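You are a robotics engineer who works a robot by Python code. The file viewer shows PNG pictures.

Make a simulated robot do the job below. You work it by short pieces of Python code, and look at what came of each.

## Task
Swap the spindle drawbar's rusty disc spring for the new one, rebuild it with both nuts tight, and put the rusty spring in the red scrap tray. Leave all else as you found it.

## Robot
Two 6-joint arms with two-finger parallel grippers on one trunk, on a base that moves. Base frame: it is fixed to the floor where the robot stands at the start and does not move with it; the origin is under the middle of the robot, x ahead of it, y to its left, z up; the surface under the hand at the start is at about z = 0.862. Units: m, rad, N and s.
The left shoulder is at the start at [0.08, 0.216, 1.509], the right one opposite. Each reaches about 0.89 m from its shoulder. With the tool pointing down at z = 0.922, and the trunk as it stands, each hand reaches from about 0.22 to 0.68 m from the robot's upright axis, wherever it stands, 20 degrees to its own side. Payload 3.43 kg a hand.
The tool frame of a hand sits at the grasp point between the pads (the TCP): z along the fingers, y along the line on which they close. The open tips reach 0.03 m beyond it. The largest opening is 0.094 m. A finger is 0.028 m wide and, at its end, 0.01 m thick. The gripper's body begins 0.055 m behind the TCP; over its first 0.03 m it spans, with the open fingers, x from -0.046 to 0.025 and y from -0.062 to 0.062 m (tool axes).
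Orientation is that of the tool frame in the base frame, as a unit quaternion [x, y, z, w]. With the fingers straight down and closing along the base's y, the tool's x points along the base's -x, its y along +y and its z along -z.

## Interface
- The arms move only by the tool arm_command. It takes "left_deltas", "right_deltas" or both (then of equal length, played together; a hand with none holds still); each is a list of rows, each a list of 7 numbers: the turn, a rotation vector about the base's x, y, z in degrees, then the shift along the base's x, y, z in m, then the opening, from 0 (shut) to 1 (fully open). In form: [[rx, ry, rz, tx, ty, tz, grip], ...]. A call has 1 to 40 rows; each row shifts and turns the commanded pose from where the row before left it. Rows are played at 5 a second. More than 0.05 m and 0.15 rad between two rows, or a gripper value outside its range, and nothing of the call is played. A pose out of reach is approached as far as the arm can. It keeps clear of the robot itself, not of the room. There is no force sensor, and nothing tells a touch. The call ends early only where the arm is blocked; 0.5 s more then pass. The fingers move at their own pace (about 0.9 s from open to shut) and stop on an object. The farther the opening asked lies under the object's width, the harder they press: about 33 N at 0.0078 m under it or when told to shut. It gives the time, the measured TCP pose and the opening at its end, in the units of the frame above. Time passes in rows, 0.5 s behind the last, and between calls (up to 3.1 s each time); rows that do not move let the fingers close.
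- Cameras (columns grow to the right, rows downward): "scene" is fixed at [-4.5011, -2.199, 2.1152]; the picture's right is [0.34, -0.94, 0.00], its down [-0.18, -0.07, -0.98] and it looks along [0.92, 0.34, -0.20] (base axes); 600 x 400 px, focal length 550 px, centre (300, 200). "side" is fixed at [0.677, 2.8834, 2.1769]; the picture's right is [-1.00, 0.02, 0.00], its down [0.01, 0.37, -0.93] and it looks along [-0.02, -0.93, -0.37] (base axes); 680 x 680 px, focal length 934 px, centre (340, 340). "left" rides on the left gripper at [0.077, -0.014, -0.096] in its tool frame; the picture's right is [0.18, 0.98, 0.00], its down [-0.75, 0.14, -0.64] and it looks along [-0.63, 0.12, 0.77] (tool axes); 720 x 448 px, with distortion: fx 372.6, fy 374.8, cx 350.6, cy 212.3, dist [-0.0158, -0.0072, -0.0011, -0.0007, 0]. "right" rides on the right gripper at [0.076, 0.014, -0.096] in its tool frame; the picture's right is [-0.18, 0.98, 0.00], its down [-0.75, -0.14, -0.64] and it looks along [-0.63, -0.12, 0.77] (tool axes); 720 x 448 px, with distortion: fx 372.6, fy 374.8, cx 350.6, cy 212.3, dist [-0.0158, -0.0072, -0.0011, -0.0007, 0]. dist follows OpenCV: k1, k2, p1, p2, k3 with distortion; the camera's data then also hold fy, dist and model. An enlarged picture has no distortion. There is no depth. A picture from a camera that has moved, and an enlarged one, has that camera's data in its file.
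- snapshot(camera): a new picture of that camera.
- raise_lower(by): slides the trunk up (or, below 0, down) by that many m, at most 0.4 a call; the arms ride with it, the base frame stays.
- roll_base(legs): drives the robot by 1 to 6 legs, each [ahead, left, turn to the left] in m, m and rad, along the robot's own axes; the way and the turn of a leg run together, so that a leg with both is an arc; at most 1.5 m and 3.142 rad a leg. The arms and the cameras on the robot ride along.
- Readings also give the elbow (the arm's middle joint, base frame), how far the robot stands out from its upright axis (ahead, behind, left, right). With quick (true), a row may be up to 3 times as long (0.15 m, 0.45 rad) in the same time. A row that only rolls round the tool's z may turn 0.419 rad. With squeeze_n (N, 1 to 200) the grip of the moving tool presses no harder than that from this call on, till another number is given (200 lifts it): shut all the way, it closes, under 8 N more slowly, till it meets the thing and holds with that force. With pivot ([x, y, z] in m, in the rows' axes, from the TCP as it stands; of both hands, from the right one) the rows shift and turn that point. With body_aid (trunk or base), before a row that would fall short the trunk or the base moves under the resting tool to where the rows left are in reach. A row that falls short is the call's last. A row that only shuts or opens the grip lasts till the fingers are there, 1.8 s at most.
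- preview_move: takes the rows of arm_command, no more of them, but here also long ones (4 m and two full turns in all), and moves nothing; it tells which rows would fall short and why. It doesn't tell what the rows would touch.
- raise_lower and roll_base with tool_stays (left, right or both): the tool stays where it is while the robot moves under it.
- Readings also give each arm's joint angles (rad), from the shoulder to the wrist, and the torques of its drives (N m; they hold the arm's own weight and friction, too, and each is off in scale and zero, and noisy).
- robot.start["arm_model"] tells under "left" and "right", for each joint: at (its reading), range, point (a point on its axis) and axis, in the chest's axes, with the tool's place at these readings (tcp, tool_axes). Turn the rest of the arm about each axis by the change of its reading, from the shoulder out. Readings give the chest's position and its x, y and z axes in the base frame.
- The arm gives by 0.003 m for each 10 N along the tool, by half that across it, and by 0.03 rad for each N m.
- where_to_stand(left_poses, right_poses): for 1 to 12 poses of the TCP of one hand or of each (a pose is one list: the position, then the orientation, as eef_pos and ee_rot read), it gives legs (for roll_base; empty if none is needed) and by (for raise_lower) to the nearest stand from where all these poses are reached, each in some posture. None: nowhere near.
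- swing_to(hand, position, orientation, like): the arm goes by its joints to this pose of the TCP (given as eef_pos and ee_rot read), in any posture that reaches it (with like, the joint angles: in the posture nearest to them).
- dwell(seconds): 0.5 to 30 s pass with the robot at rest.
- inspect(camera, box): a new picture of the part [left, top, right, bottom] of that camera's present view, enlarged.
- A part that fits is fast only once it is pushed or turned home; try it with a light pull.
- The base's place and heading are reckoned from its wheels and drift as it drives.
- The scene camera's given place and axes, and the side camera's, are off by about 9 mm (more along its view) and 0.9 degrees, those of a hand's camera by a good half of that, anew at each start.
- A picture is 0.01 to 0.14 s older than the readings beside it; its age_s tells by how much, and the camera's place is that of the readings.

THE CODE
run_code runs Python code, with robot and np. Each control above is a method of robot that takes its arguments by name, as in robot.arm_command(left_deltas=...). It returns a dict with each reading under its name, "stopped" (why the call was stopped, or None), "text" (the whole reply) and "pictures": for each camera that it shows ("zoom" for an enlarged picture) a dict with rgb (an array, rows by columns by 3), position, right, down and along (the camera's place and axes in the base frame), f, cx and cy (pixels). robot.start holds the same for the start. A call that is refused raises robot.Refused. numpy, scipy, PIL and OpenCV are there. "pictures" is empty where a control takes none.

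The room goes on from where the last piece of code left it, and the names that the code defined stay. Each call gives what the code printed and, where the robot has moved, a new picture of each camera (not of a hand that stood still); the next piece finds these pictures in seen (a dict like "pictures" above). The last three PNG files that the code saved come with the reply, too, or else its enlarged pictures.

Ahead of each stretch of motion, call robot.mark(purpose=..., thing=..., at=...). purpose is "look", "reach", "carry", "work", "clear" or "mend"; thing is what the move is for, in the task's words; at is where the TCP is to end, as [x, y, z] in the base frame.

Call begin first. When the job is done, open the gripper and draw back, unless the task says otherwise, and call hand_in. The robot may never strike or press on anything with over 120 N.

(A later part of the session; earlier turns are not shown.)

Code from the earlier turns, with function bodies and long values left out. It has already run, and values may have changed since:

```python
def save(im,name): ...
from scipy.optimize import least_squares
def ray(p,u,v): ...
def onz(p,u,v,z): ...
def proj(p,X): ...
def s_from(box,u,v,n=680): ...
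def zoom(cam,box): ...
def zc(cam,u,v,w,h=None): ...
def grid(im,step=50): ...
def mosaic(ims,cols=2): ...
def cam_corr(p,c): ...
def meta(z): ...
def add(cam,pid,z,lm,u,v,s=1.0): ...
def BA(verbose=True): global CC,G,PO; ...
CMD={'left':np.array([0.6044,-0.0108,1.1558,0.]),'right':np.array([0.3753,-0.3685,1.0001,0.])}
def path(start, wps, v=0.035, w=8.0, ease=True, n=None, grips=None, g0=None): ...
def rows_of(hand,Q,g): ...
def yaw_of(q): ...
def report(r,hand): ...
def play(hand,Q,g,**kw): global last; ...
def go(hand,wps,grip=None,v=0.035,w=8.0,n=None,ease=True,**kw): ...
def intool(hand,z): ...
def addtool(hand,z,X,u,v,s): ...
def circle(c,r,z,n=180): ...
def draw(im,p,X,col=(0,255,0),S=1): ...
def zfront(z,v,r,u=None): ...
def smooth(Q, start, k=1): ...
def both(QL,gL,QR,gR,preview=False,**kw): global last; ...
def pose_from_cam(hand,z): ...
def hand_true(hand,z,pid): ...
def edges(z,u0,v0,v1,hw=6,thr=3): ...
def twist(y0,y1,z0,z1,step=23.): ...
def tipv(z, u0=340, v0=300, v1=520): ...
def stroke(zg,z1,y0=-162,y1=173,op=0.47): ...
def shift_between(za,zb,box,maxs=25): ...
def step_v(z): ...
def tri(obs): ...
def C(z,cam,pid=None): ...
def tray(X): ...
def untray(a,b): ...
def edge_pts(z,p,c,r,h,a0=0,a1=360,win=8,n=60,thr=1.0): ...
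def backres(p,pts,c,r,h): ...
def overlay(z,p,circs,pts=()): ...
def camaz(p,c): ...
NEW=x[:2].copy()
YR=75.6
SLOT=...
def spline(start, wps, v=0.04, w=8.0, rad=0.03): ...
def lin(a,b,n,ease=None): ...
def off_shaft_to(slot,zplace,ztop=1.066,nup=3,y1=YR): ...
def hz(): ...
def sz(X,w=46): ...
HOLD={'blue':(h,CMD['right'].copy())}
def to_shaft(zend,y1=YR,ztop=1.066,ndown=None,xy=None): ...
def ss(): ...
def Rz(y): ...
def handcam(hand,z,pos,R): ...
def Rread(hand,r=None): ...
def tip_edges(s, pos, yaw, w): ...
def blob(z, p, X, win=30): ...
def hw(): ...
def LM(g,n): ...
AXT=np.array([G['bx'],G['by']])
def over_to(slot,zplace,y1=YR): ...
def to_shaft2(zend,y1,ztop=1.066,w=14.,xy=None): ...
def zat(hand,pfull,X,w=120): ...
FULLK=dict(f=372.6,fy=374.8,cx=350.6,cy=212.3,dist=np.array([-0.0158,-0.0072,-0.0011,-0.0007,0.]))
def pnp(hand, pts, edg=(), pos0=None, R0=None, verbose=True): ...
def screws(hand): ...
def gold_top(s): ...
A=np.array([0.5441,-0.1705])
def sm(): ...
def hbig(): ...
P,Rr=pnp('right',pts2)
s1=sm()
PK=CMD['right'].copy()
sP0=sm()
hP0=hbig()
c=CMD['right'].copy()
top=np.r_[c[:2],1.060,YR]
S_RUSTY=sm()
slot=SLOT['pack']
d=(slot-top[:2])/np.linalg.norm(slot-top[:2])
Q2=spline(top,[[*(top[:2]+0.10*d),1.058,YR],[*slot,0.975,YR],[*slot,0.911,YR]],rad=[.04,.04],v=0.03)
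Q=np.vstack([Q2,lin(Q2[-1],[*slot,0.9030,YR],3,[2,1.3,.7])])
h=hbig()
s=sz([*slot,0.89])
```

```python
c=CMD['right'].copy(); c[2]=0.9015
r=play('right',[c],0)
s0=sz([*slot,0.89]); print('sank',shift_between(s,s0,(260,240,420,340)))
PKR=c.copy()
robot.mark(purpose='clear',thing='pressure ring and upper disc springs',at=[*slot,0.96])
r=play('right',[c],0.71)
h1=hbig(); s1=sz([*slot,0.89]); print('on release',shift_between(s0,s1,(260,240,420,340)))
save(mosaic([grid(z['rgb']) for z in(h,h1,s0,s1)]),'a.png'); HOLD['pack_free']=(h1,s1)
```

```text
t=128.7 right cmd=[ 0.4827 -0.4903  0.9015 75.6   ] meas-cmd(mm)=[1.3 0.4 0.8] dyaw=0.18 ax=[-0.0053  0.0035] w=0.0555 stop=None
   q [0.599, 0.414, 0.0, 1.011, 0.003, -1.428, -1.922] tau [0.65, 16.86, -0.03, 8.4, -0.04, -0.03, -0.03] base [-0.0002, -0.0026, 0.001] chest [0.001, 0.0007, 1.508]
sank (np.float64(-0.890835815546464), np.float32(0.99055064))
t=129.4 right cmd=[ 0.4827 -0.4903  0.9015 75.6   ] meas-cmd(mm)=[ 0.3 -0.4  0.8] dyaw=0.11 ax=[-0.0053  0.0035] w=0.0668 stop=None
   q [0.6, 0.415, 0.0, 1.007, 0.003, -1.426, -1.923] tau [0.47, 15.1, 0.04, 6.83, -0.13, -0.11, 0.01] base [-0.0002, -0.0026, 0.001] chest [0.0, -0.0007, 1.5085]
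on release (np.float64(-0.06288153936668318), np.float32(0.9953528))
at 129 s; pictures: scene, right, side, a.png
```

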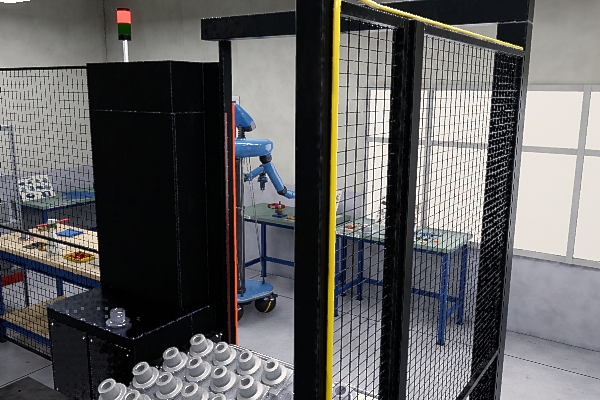

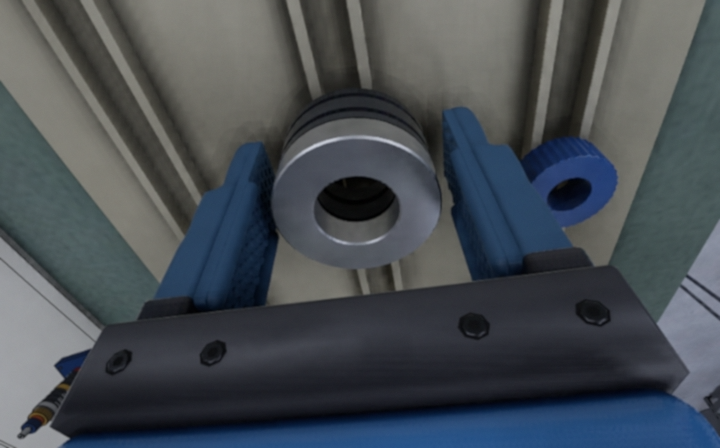

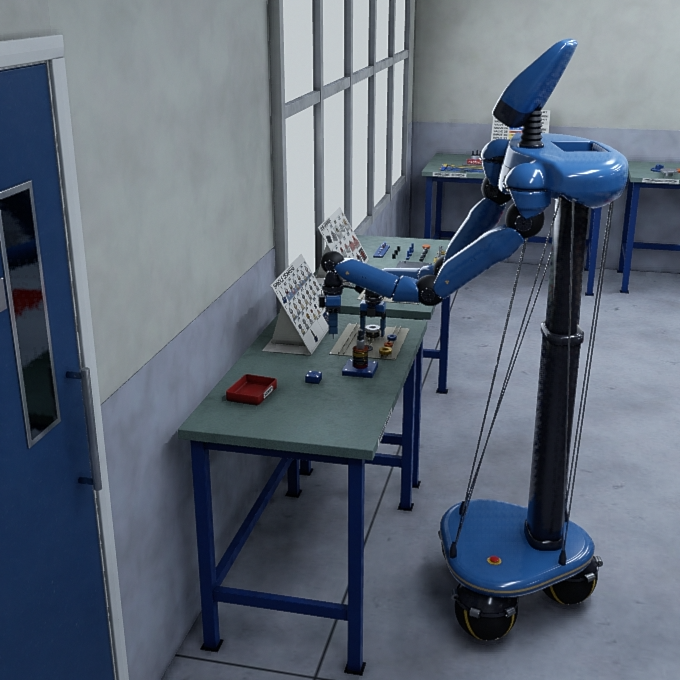

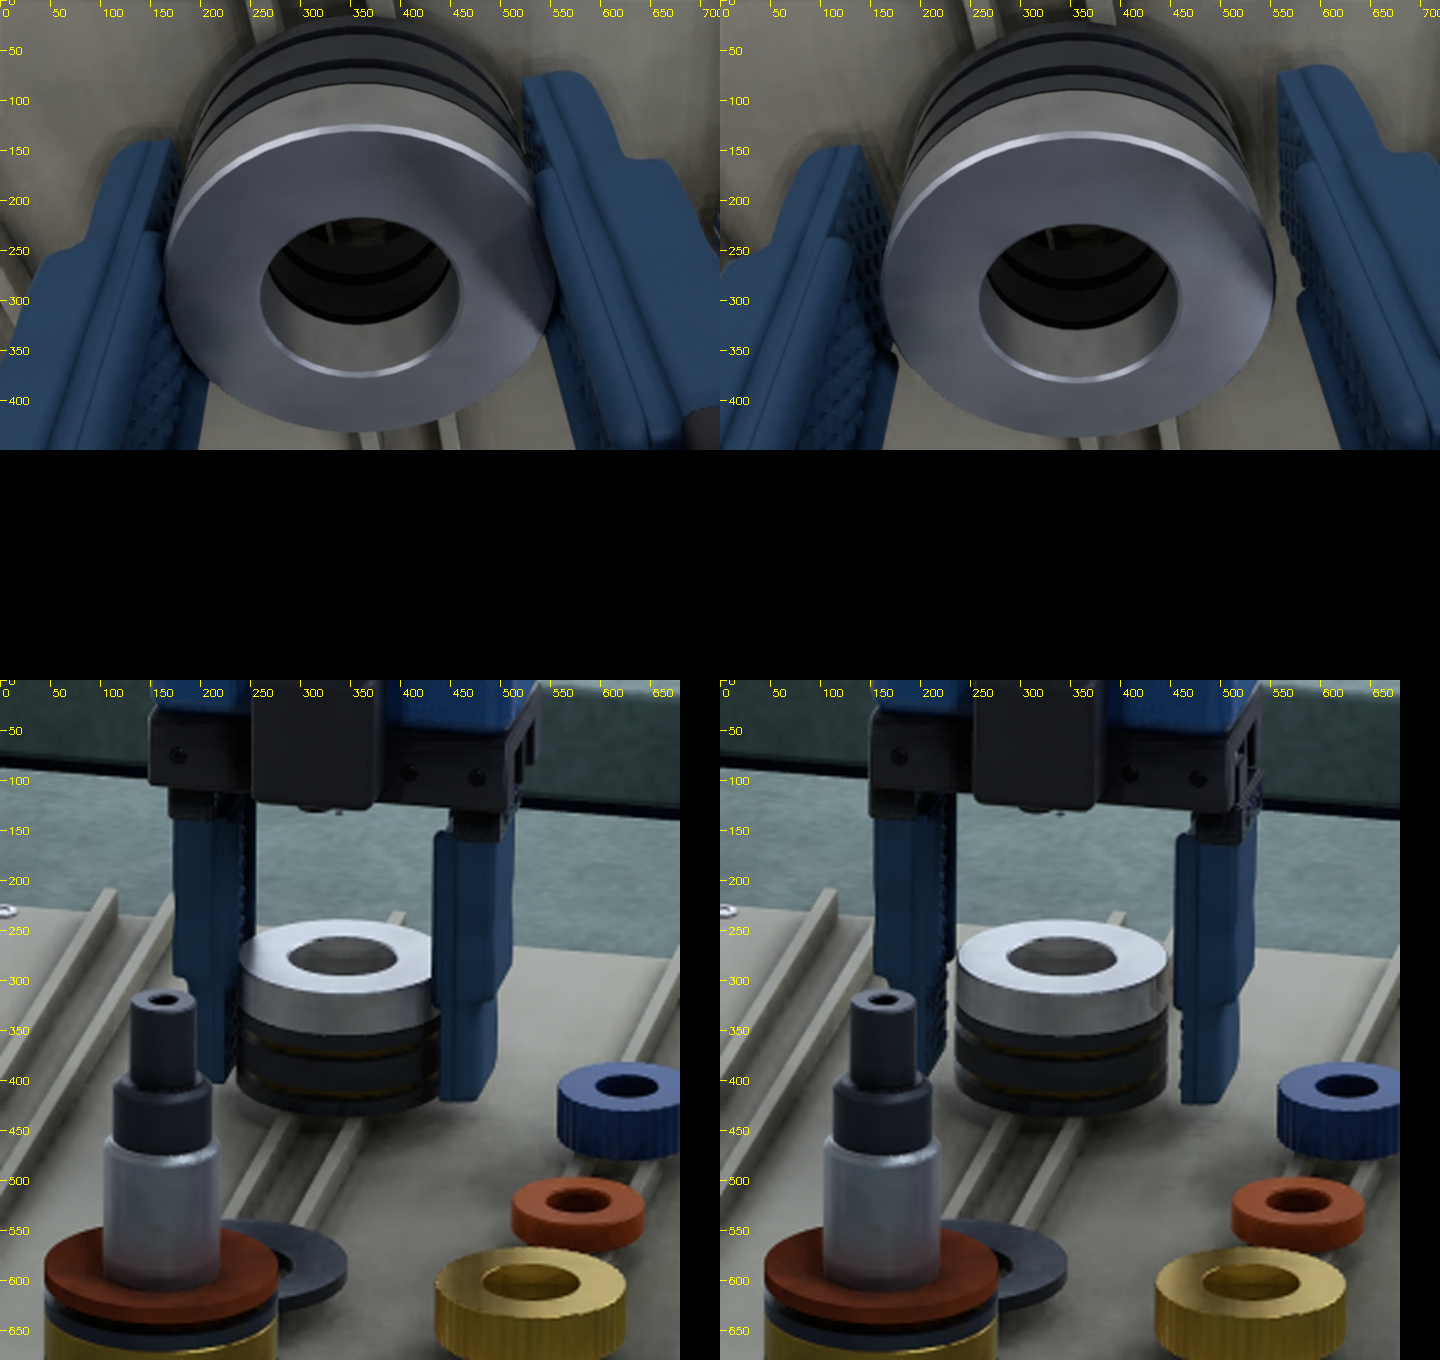

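```python
def to_shaft(zend,y1=YR,ztop=1.066,ndown=None,xy=None,up=0.09,v=0.04):
    xy=A if xy is None else xy
    c=CMD['right'].copy(); d=(c[:2]-xy)/np.linalg.norm(c[:2]-xy)
    Q2=spline(c,[[*c[:2],c[2]+up,c[3]],[*(xy+0.095*d),ztop-0.004,c[3]+(y1-c[3])*.7],[*xy,ztop,y1]],rad=[.04,.04],v=v)
    if zend>=ztop: return Q2
    n=ndown or max(2,int(np.ceil((ztop-zend)/0.012)))
    return np.vstack([Q2,lin(Q2[-1],[*xy,zend,y1],n,[1]*(n-1)+[.5])])
A=np.array([0.5441,-0.1705])
Q=to_shaft(0.9745,ndown=6,ztop=1.062)
print(len(Q),robot.preview_move(right_deltas=rows_of('right',Q,.72))['text'])
robot.mark(purpose='reach',thing='rusty disc spring',at=[*A,0.974])
r=play('right',Q,0.71)
pts=screws('right'); h=hbig(); s=sm()
print(); print(tip_edges(s,r['right_eef_pos'],75.7,r['right_width']))
save(mosaic([grid(h['rgb']),grid(s['rgb'])]),'a.png')
```

```text
18 every row is in reach
t=133.4 right cmd=[ 0.5441 -0.1705  0.9745 75.6   ] meas-cmd(mm)=[-0.7  0.5  1.2] dyaw=0.18 ax=[-0.0053  0.0035] w=0.0668 stop=None
   q [-0.094, 0.312, 0.0, 1.395, 0.005, -1.709, -1.227] tau [0.35, 13.4, 0.04, 7.81, -0.09, -0.03, -0.02] base [-0.0002, -0.0026, 0.001] chest [0.0, -0.0002, 1.5085]
b+- 1.04; b-+ 1.09; b++ 3.52; 
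[0.9478 0.9478]
at 133 s; pictures: scene, right, side, a.png
```

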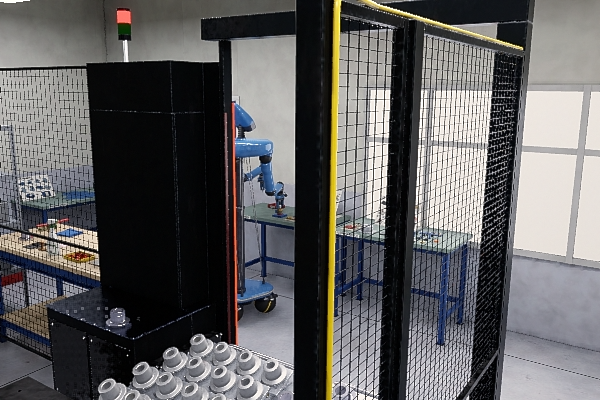

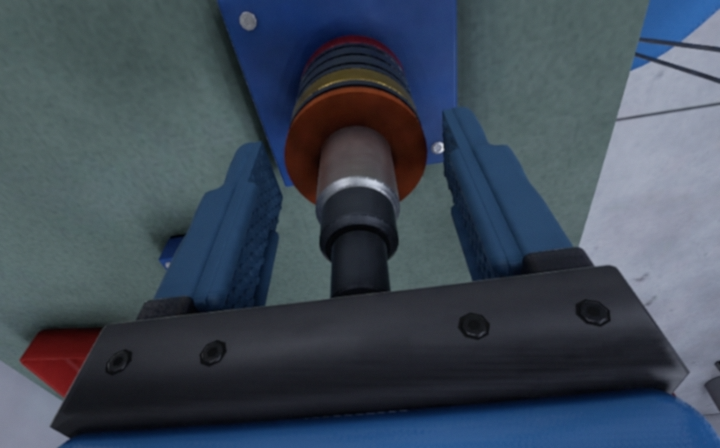

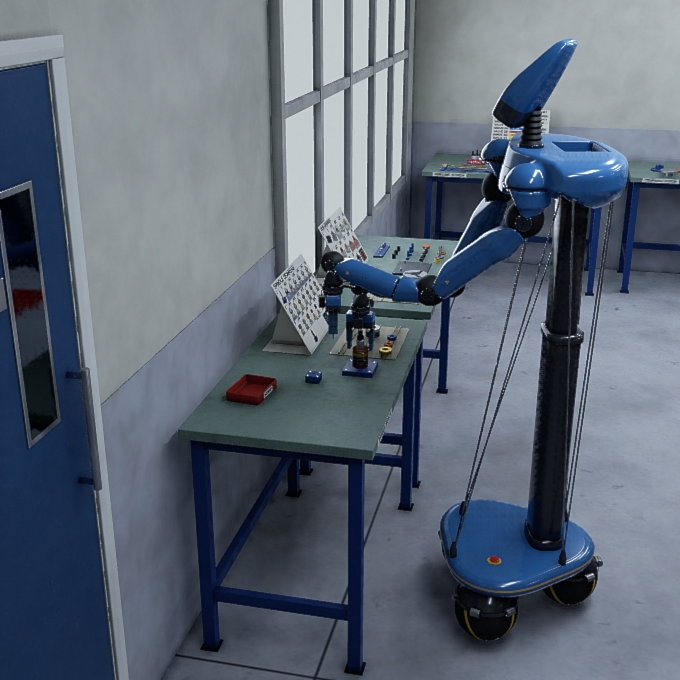

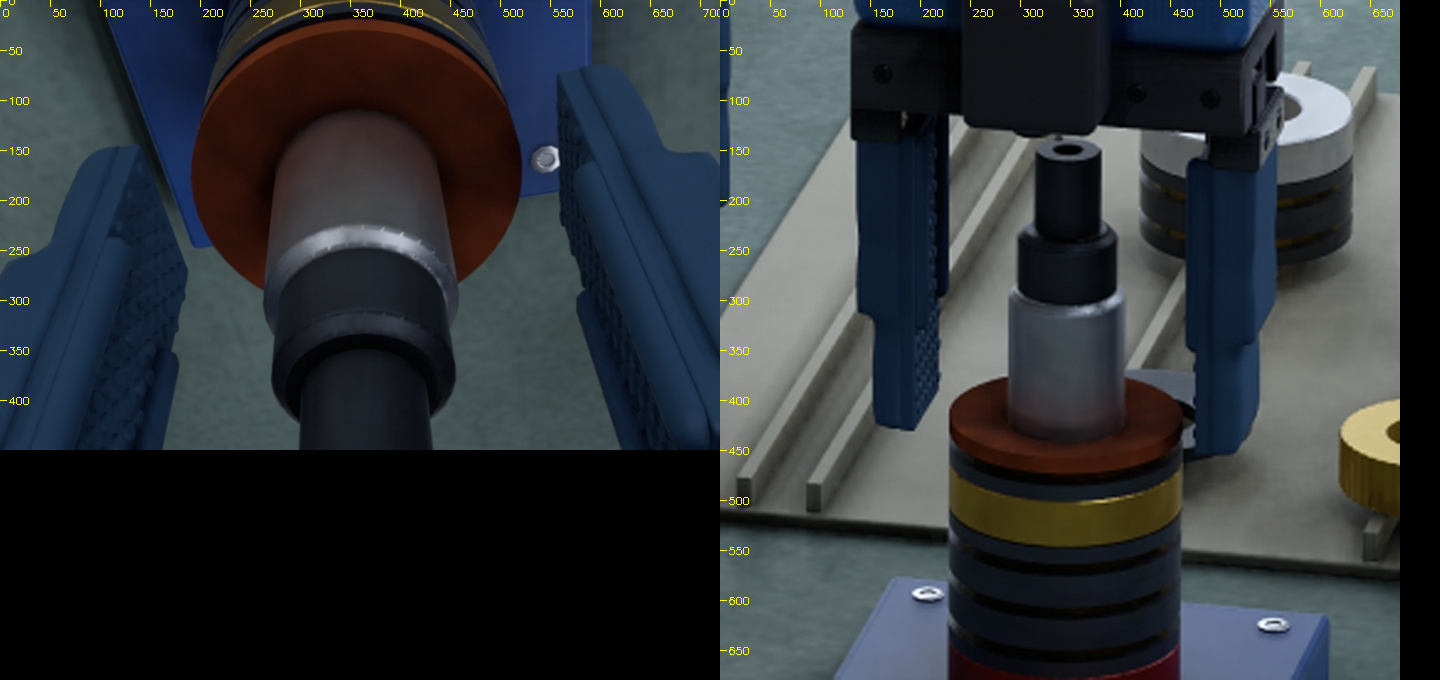

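```python
def pnp_edges(hand,pts,circs,verbose=True,wins=(10,5,3)):
    # circs: (zoom, r, z, a0, a1) with angles from the camera's side
    P=np.array(last[hand+'_eef_pos']); R=Rread(hand)
    if pts: P,R=pnp(hand,pts,verbose=False)
    for k,win in enumerate(wins):
        E=[]
        for z,rr,hh,a0,a1 in circs:
            p=handcam(hand,z,P,R); az=camaz(p,AXT)
            e=edge_pts(z,p,AXT,rr,hh,az+a0,az+a1,win=win,n=40,thr=.8)
            if len(e)>8:
                d=backres(p,e,AXT,rr,hh); E.append((z,AXT,rr,hh,e[abs(d-np.median(d))<0.0012]))
        P,R=pnp(hand,pts,E,verbose=verbose and k==len(wins)-1)
    return P,R,E
P,Rr,E=pnp_edges('right',pts,[(h,.028,.9494,70,135),(h,.028,.9494,-135,-70)])
tz=tip_edges(s,P,75.7,r['right_width']); print(tz,P[2]-.03)
dz=0.9444-(0.5*tz.mean()+0.5*(P[2]-.03)); print(dz)
c=CMD['right'].copy(); c[2]+=dz; c[:2]+=0.7*(AXT-P[:2])
r=play('right',[c,c],[0.71,0]); RU=c.copy()
hR0=hbig(); sR0=sm(); ptsR=screws('right')
robot.mark(purpose='carry',thing='rusty disc spring to the rack',at=[*SLOT['rusty'],0.901])
r=play('right',lin(c,c+[0,0,0.014,0],3,[.6,1,1]),0)
h=hbig(); s=sm(); save(mosaic([grid(z['rgb']) for z in(hR0,h,sR0,s)]),'a.png')
```

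```text
pose [ 0.5434 -0.1717  0.9768] off axis mm [-0.24 -0.51] true-cmd [-0.68 -1.16  2.29] sd [0.09 0.16 0.13] tilt [-0.0033  0.0045] cost 4.92
[0.9472 0.9472] 0.9467853540305028
-0.0025847706007807725
t=135.3 right cmd=[ 0.5443 -0.1701  0.9719 75.6   ] meas-cmd(mm)=[ 0.  -0.5  0.5] dyaw=0.18 ax=[-0.0016 -0.0012] w=0.0552 stop=None
   q [-0.099, 0.311, 0.0, 1.386, -0.002, -1.698, -1.223] tau [1.19, 12.22, 0.11, 7.08, -0.21, -0.34, -0.03] base [-0.0002, -0.0026, 0.001] chest [0.0002, -0.0, 1.5073]
b+- 1.13; t=136.2 right cmd=[ 0.5443 -0.1701  0.9859 75.6   ] meas-cmd(mm)=[ 1.3  0.7 -0.5] dyaw=0.18 ax=[-0.0032 -0.0025] w=0.0552 stop=None
   q [-0.098, 0.312, 0.0, 1.424, 0.0, -1.738, -1.225] tau [1.74, 14.14, -0.04, 7.39, -0.66, -0.29, -0.03] base [-0.0002, -0.0026, 0.001] chest [0.0006, 0.0005, 1.5073]
at 136 s; pictures: scene, right, side, a.png
```

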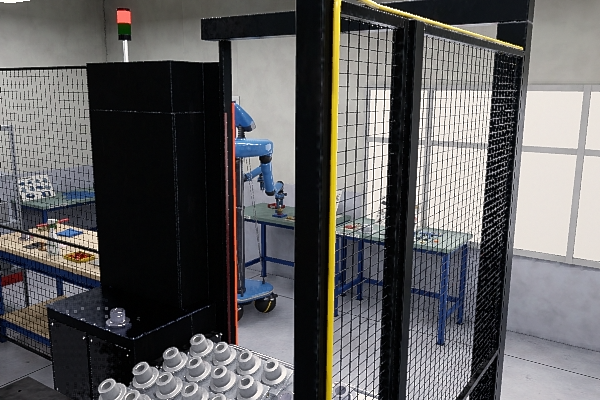

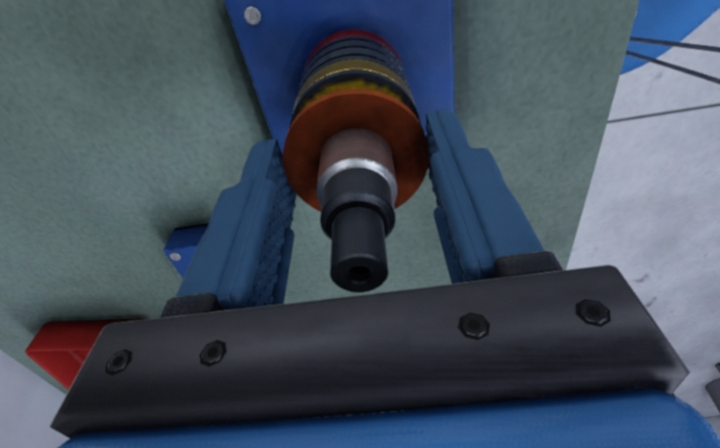

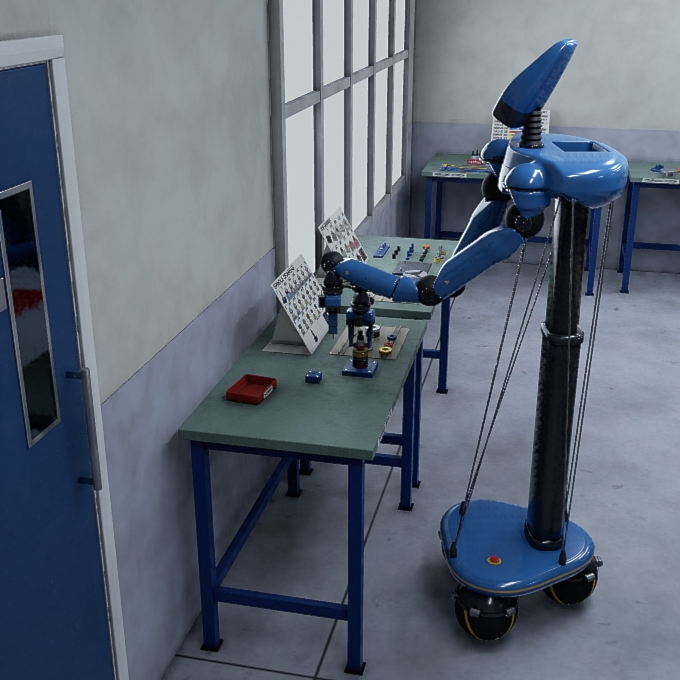

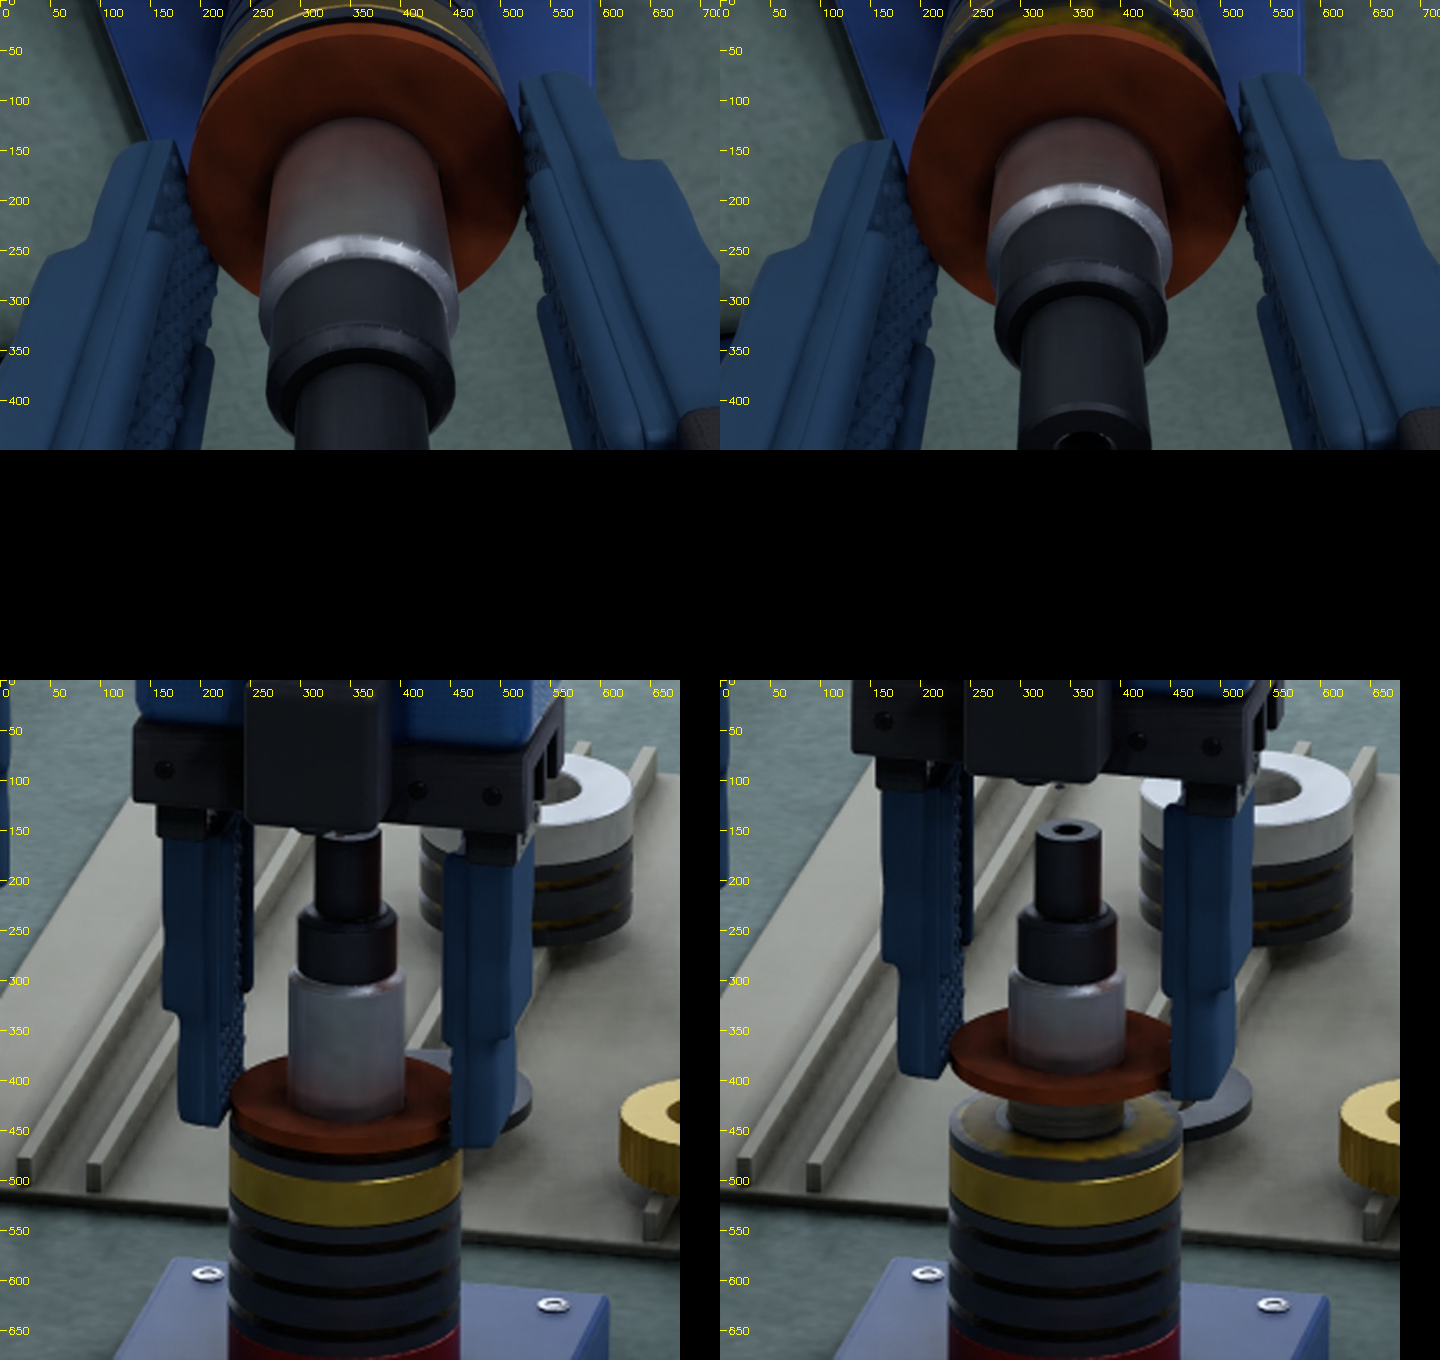

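```python
c=CMD['right'].copy(); top=np.r_[c[:2],1.058,YR]; slot=SLOT['rusty']; d=(slot-top[:2])/np.linalg.norm(slot-top[:2])
Q1=lin(c,top,6,[.6,1,1,1.2,1.2,.8])
Q2=spline(top,[[*(top[:2]+0.09*d),1.058,YR],[*slot,0.975,YR],[*slot,0.909,YR]],rad=[.04,.04],v=0.04)
Q=np.vstack([Q1,Q2,lin(Q2[-1],[*slot,0.9005,YR],2,[2,1])])
print(len(Q),robot.preview_move(right_deltas=rows_of('right',Q,0))['text'])
r=play('right',Q,0)
h=hbig(); s=sz([*slot,0.89]); HOLD['rusty']=(h,CMD['right'].copy()); S_EMPTY=sm()
save(mosaic([grid(z['rgb']) for z in(h,s)]),'a.png')
```

```text
18 every row is in reach
t=140.1 right cmd=[ 0.5013 -0.4177  0.9005 75.6   ] meas-cmd(mm)=[-0.4 -0.2  0.1] dyaw=0.02 ax=[0. 0.] w=0.0552 stop=None
   q [0.445, 0.342, 0.0, 1.115, 0.0, -1.457, -1.768] tau [1.1, 13.03, 0.02, 6.69, -0.18, 0.08, -0.09] base [-0.0002, -0.0026, 0.001] chest [0.0009, 0.0004, 1.5077]
at 140 s; pictures: scene, right, side, a.png
```

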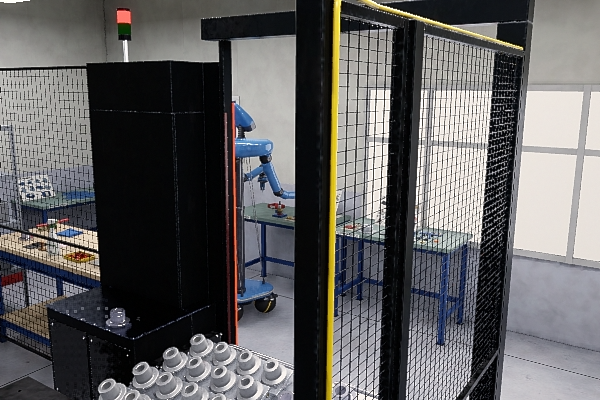

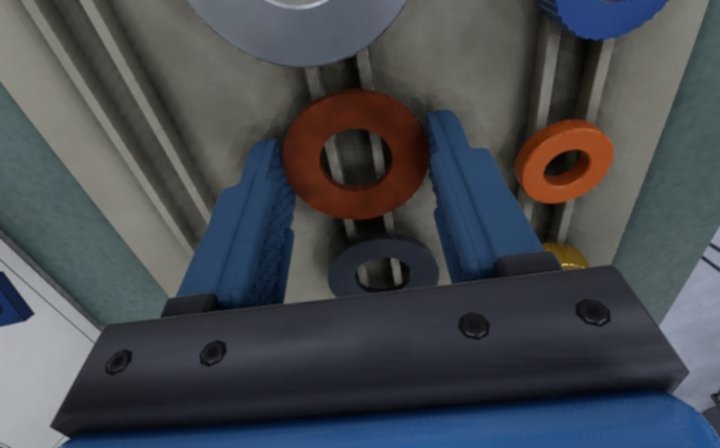

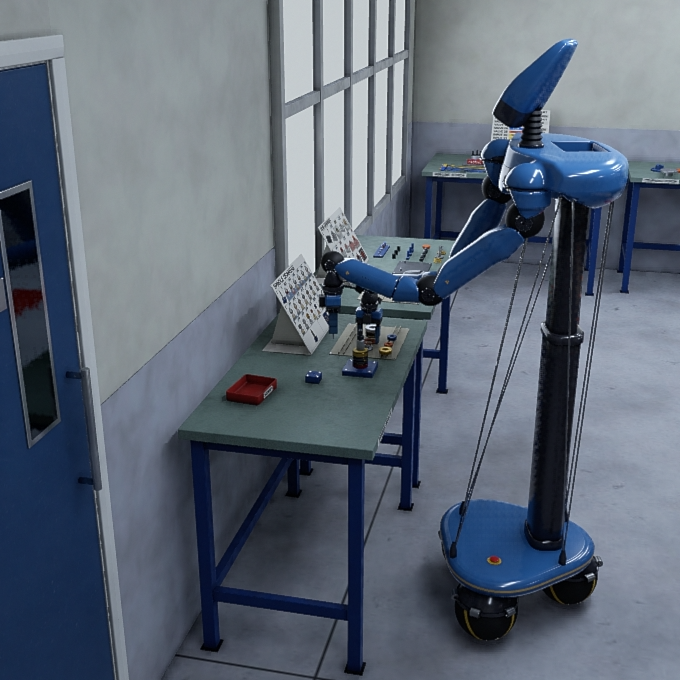

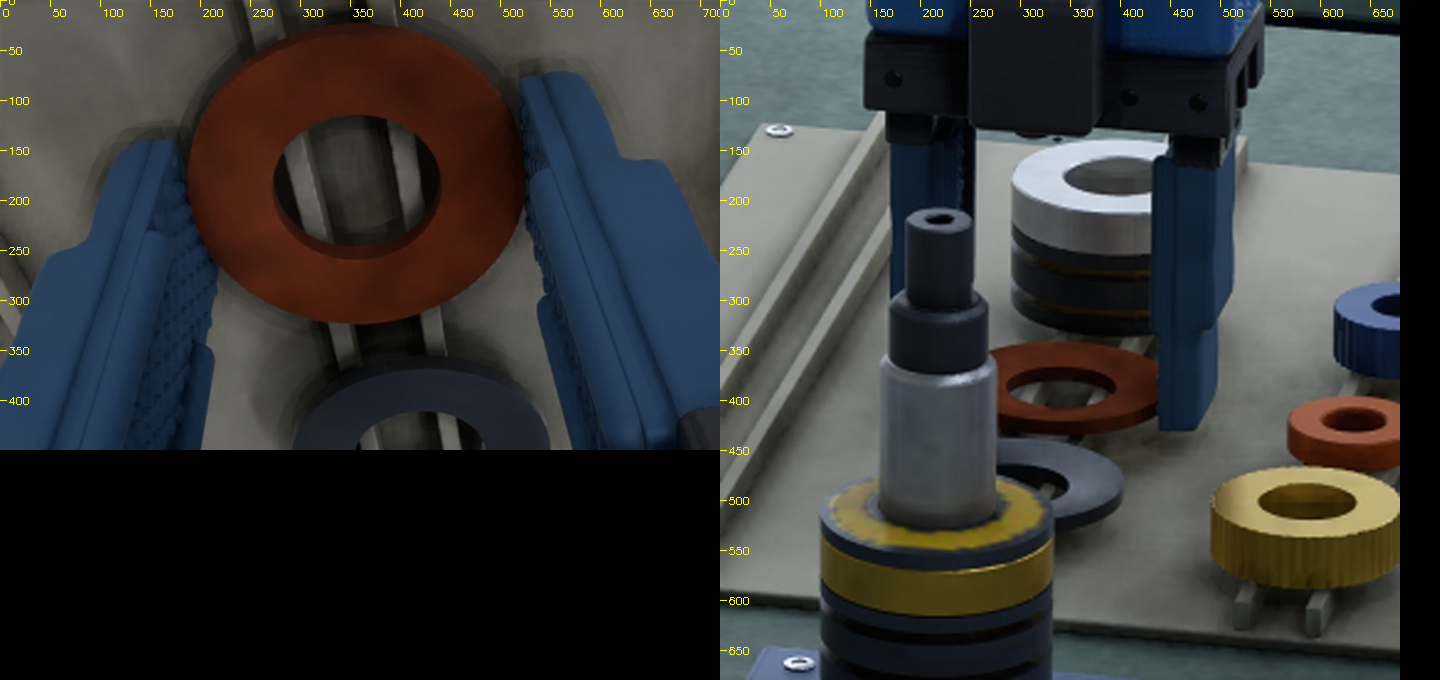

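```python
c=CMD['right'].copy(); NEWC=NEW+[0.0003,0.0005]
robot.mark(purpose='reach',thing='new disc spring',at=[*NEWC,0.901])
t=np.array([0.08,0.3,0.6,0.85,0.97,1.0]); hop=np.array([0.006,0.011,0.012,0.008,0.003,0.0])
Q=np.vstack([c]+[[*(c[:2]+(NEWC-c[:2])*a),0.9008+b,YR] for a,b in zip(t,hop)])
r=play('right',Q,0.73)
h=hbig(); s=sz([*NEW,0.89])
def inhand(z,r0,z0,arcs=((0,360),),fixr=True,c0=(0,0),hand='right',wins=(14,6,3),fixz=False,thr=.8):
    # circle in the hand's own frame (base axes at yaw 0, TCP at origin)
    p=handcam(hand,z,[0,0,0],np.eye(3)); x=np.array([*c0,z0,r0])
    for win in wins:
        P=np.vstack([e for e in (edge_pts(z,p,x[:2],x[3],x[2],a,b,win=win,n=int((b-a)/5),thr=thr) for a,b in arcs) if len(e)])
        f=lambda x:np.r_[backres(p,P,x[:2],x[3],x[2])*1e3,(x[3]-r0)*(1e5 if fixr else 1),(x[2]-z0)*(1e5 if fixz else 1)]
        so=least_squares(f,x,loss='soft_l1',f_scale=.1,x_scale=1e-3); x=so.x
    return x,np.median(abs(so.fun)),overlay(z,p,[(x[:2],x[3],x[2])],[P])
x1,e1_,o1=inhand(HOLD['rusty'][0],.028,-.0236,arcs=((-70,70),(110,250))); print('rusty',x1,e1_)
x2,e2_,o2=inhand(h,.028,-.0236,arcs=((-70,70),(110,250))); print('new',x2,e2_)
save(mosaic([o1,o2,s['rgb']]),'a.png')
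```

```text
t=142.2 right cmd=[ 0.5166 -0.3503  0.9008 75.6   ] meas-cmd(mm)=[-0.1  0.9 -2.3] dyaw=0.02 ax=[-0.0016 -0.0012] w=0.0688 stop=None
   q [0.297, 0.305, 0.0, 1.162, -0.002, -1.47, -1.618] tau [0.14, 13.26, -0.06, 7.5, 0.01, 0.01, 0.01] base [-0.0002, -0.0026, 0.001] chest [0.0014, 0.0003, 1.5076]
rusty [-0.0025  0.0002 -0.0213  0.028 ] 0.16345844997779635
new [-0.0001 -0.0005 -0.0218  0.028 ] 0.026610429705777733
at 142 s; pictures: scene, right, side, a.png
```

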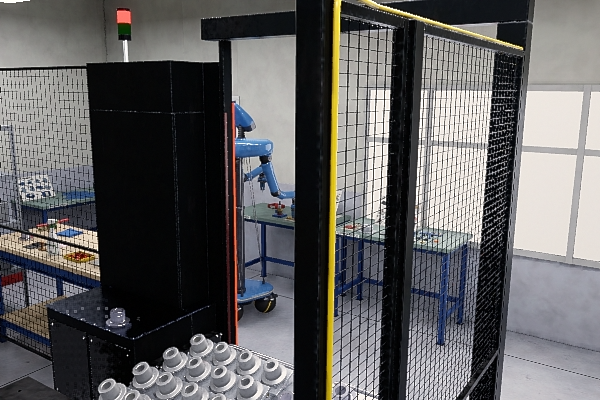

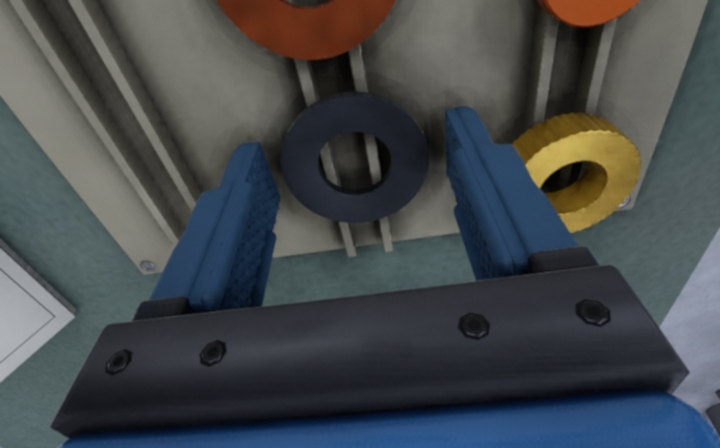

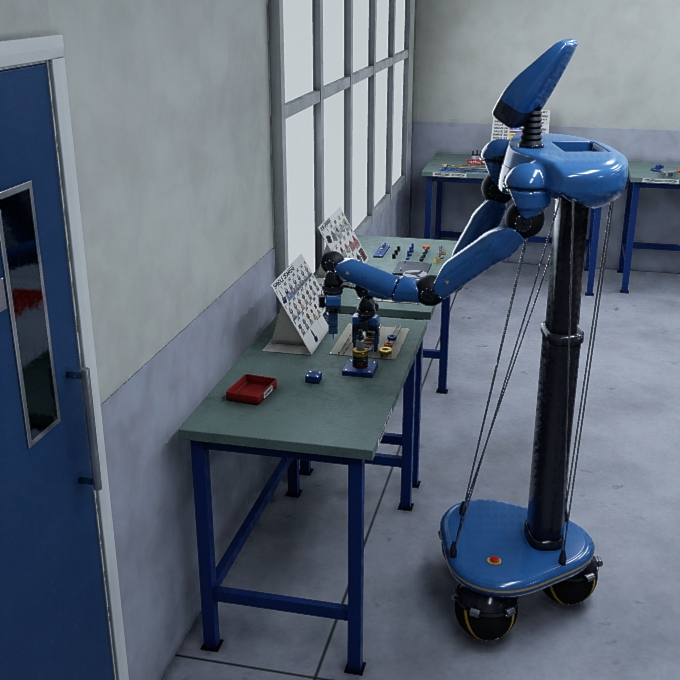

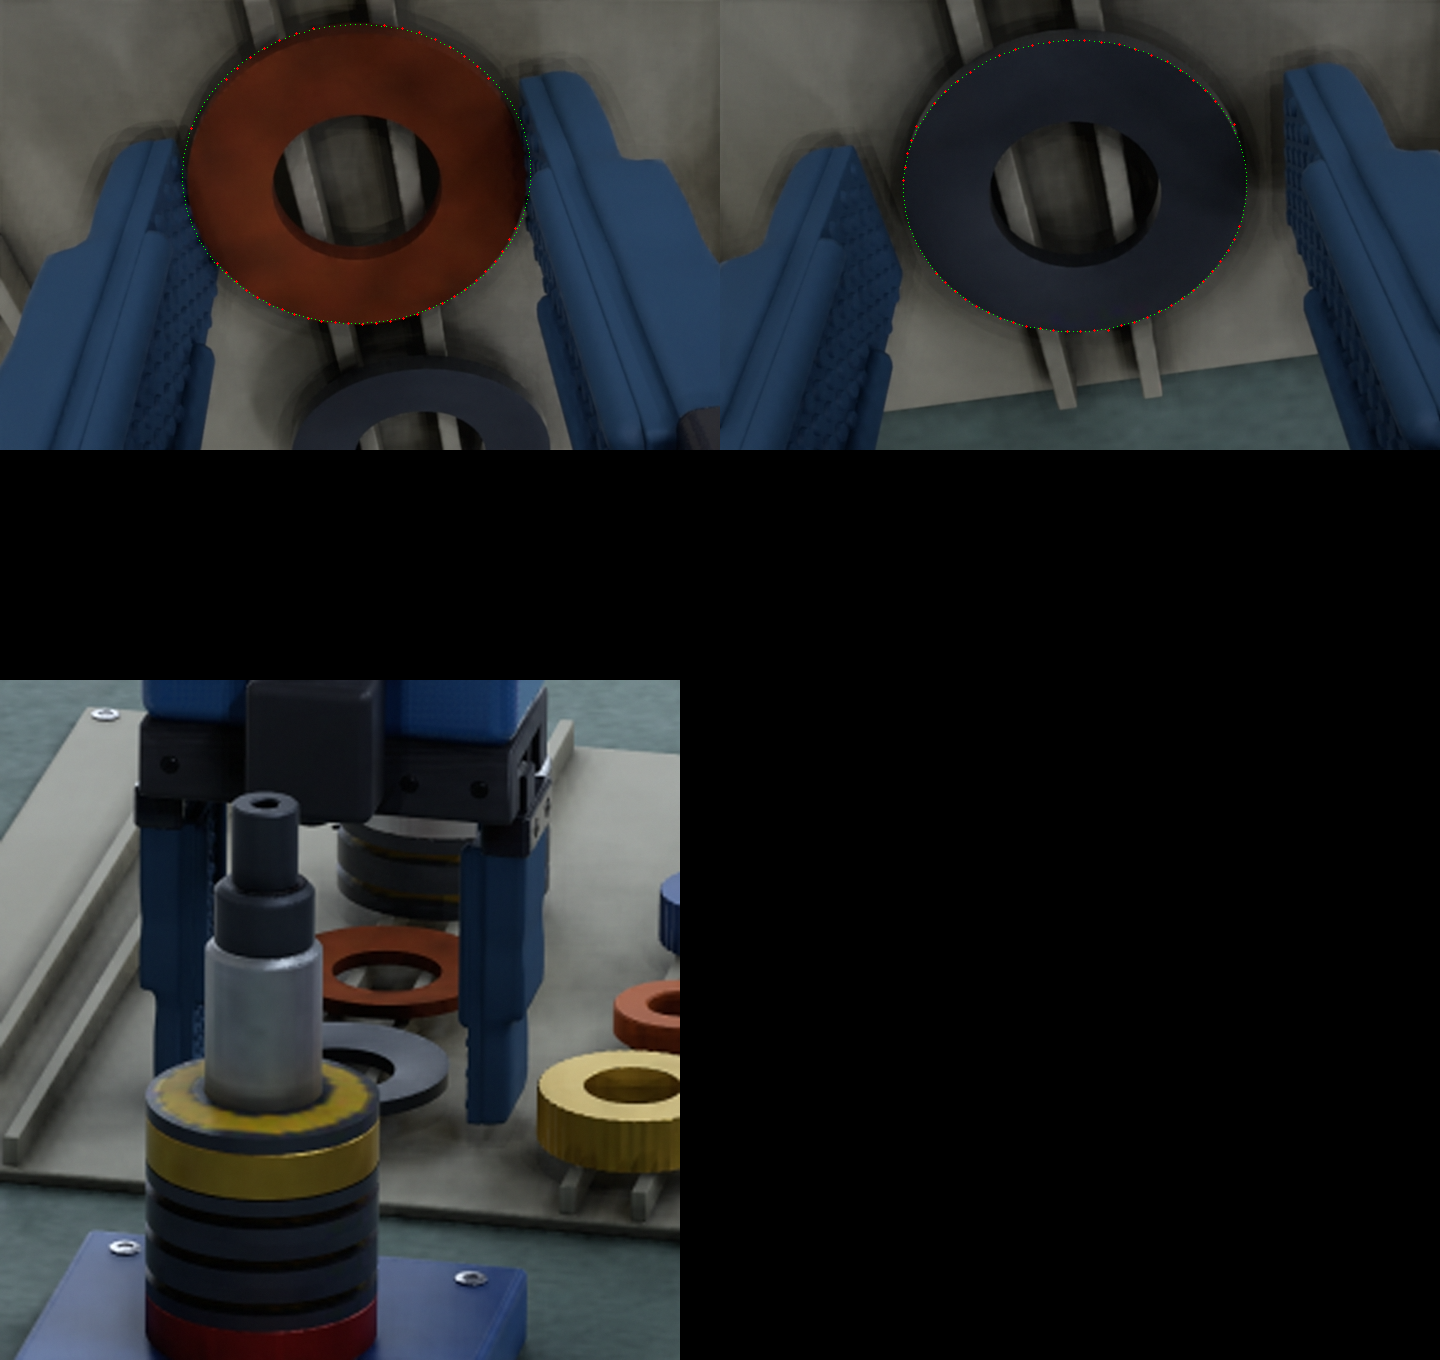

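```python
c=CMD['right'].copy(); c[2]+=0.0020
r=play('right',[c,c],[0.73,0])
h0=hbig(); x2,e2_,o2=inhand(h0,.028,-.0238,arcs=((-70,70),(110,250)),wins=(5,3,2)); print('new',x2,e2_)
save(o2,'a.png')
```

```text
t=143.5 right cmd=[ 0.5166 -0.3503  0.9028 75.6   ] meas-cmd(mm)=[ 0.9  0.3 -1.3] dyaw=0.18 ax=[0. 0.] w=0.0552 stop=None
   q [0.297, 0.305, 0.0, 1.169, 0.0, -1.475, -1.62] tau [0.61, 12.99, -0.02, 7.28, -0.14, -0.04, -0.03] base [-0.0002, -0.0026, 0.001] chest [0.0011, 0.0005, 1.5076]
new [-0.0003 -0.0001 -0.0239  0.028 ] 0.03055363647225251
at 144 s; pictures: scene, right, side, a.png
```

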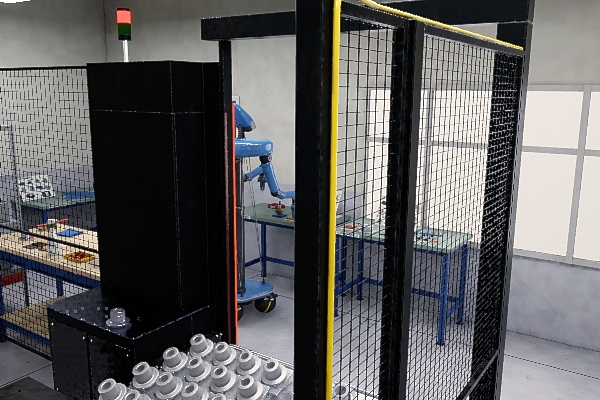

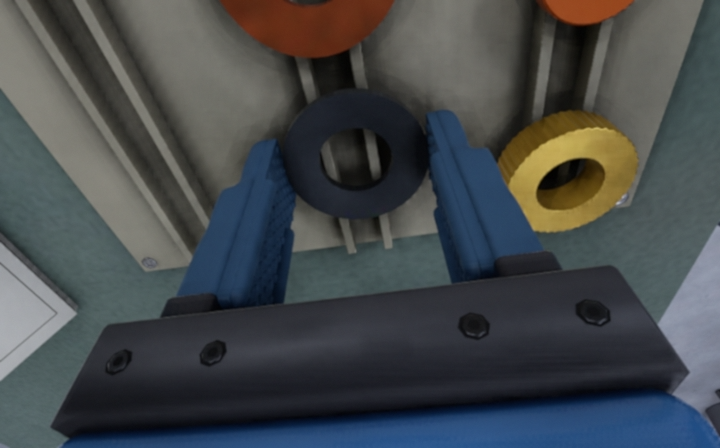

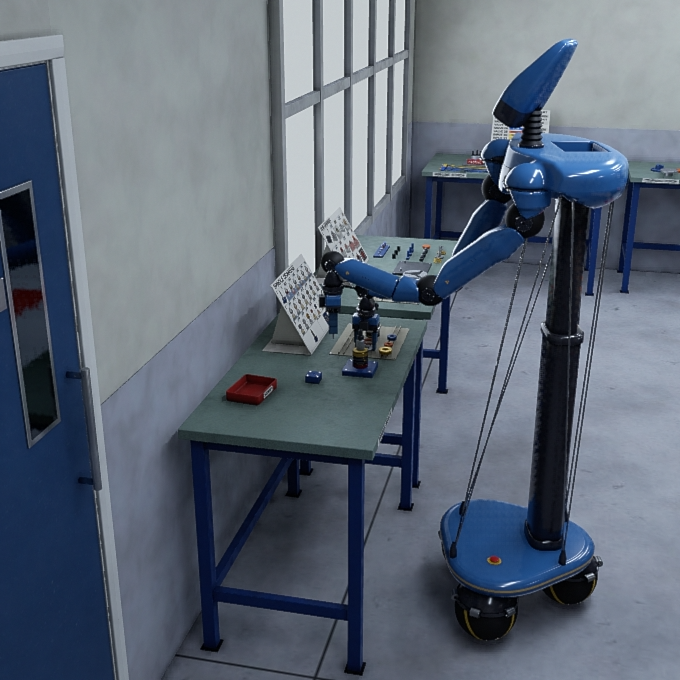

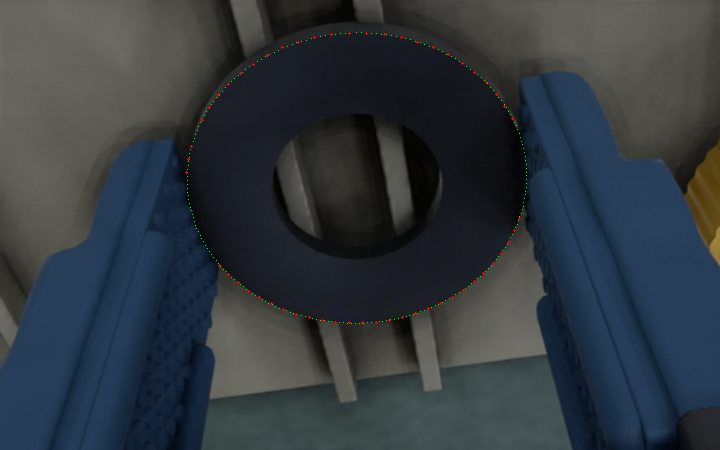

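```python
A=np.array([0.5441,-0.1702])
Q=to_shaft(1.016,ndown=4,ztop=1.062,up=0.12)
print(len(Q),robot.preview_move(right_deltas=rows_of('right',Q,0))['text'])
robot.mark(purpose='carry',thing='new disc spring onto the drawbar',at=[*A,0.973])
r=play('right',Q,0)
def shaft_pt(hand='right'):
    # centre of the bore's chamfer edge, by fitting the shaft's end
    P=np.array(last[hand+'_eef_pos']); R=Rread(hand); X=LM(G,'shaft')
    z=zat(hand,handcam(hand,dict(FULLK),P,R),X); return z
pts=screws('right'); hb=shaft_pt(); h=hbig(); s=sm()
save(mosaic([grid(z['rgb']) for z in(h,hb,s)]),'a.png')
```

```text
13 every row is in reach
t=146.7 right cmd=[ 0.5441 -0.1702  1.016  75.6   ] meas-cmd(mm)=[-0.6 -1.2  0. ] dyaw=0.18 ax=[-0.0028  0.0004] w=0.0552 stop=None
   q [-0.098, 0.319, 0.0, 1.511, 0.0, -1.833, -1.225] tau [0.64, 14.1, 0.13, 7.85, -0.07, -0.06, -0.05] base [-0.0002, -0.0026, 0.001] chest [0.0013, 0.0004, 1.5076]
b-+ 0.58;
at 147 s; pictures: scene, right, side, a.png
```

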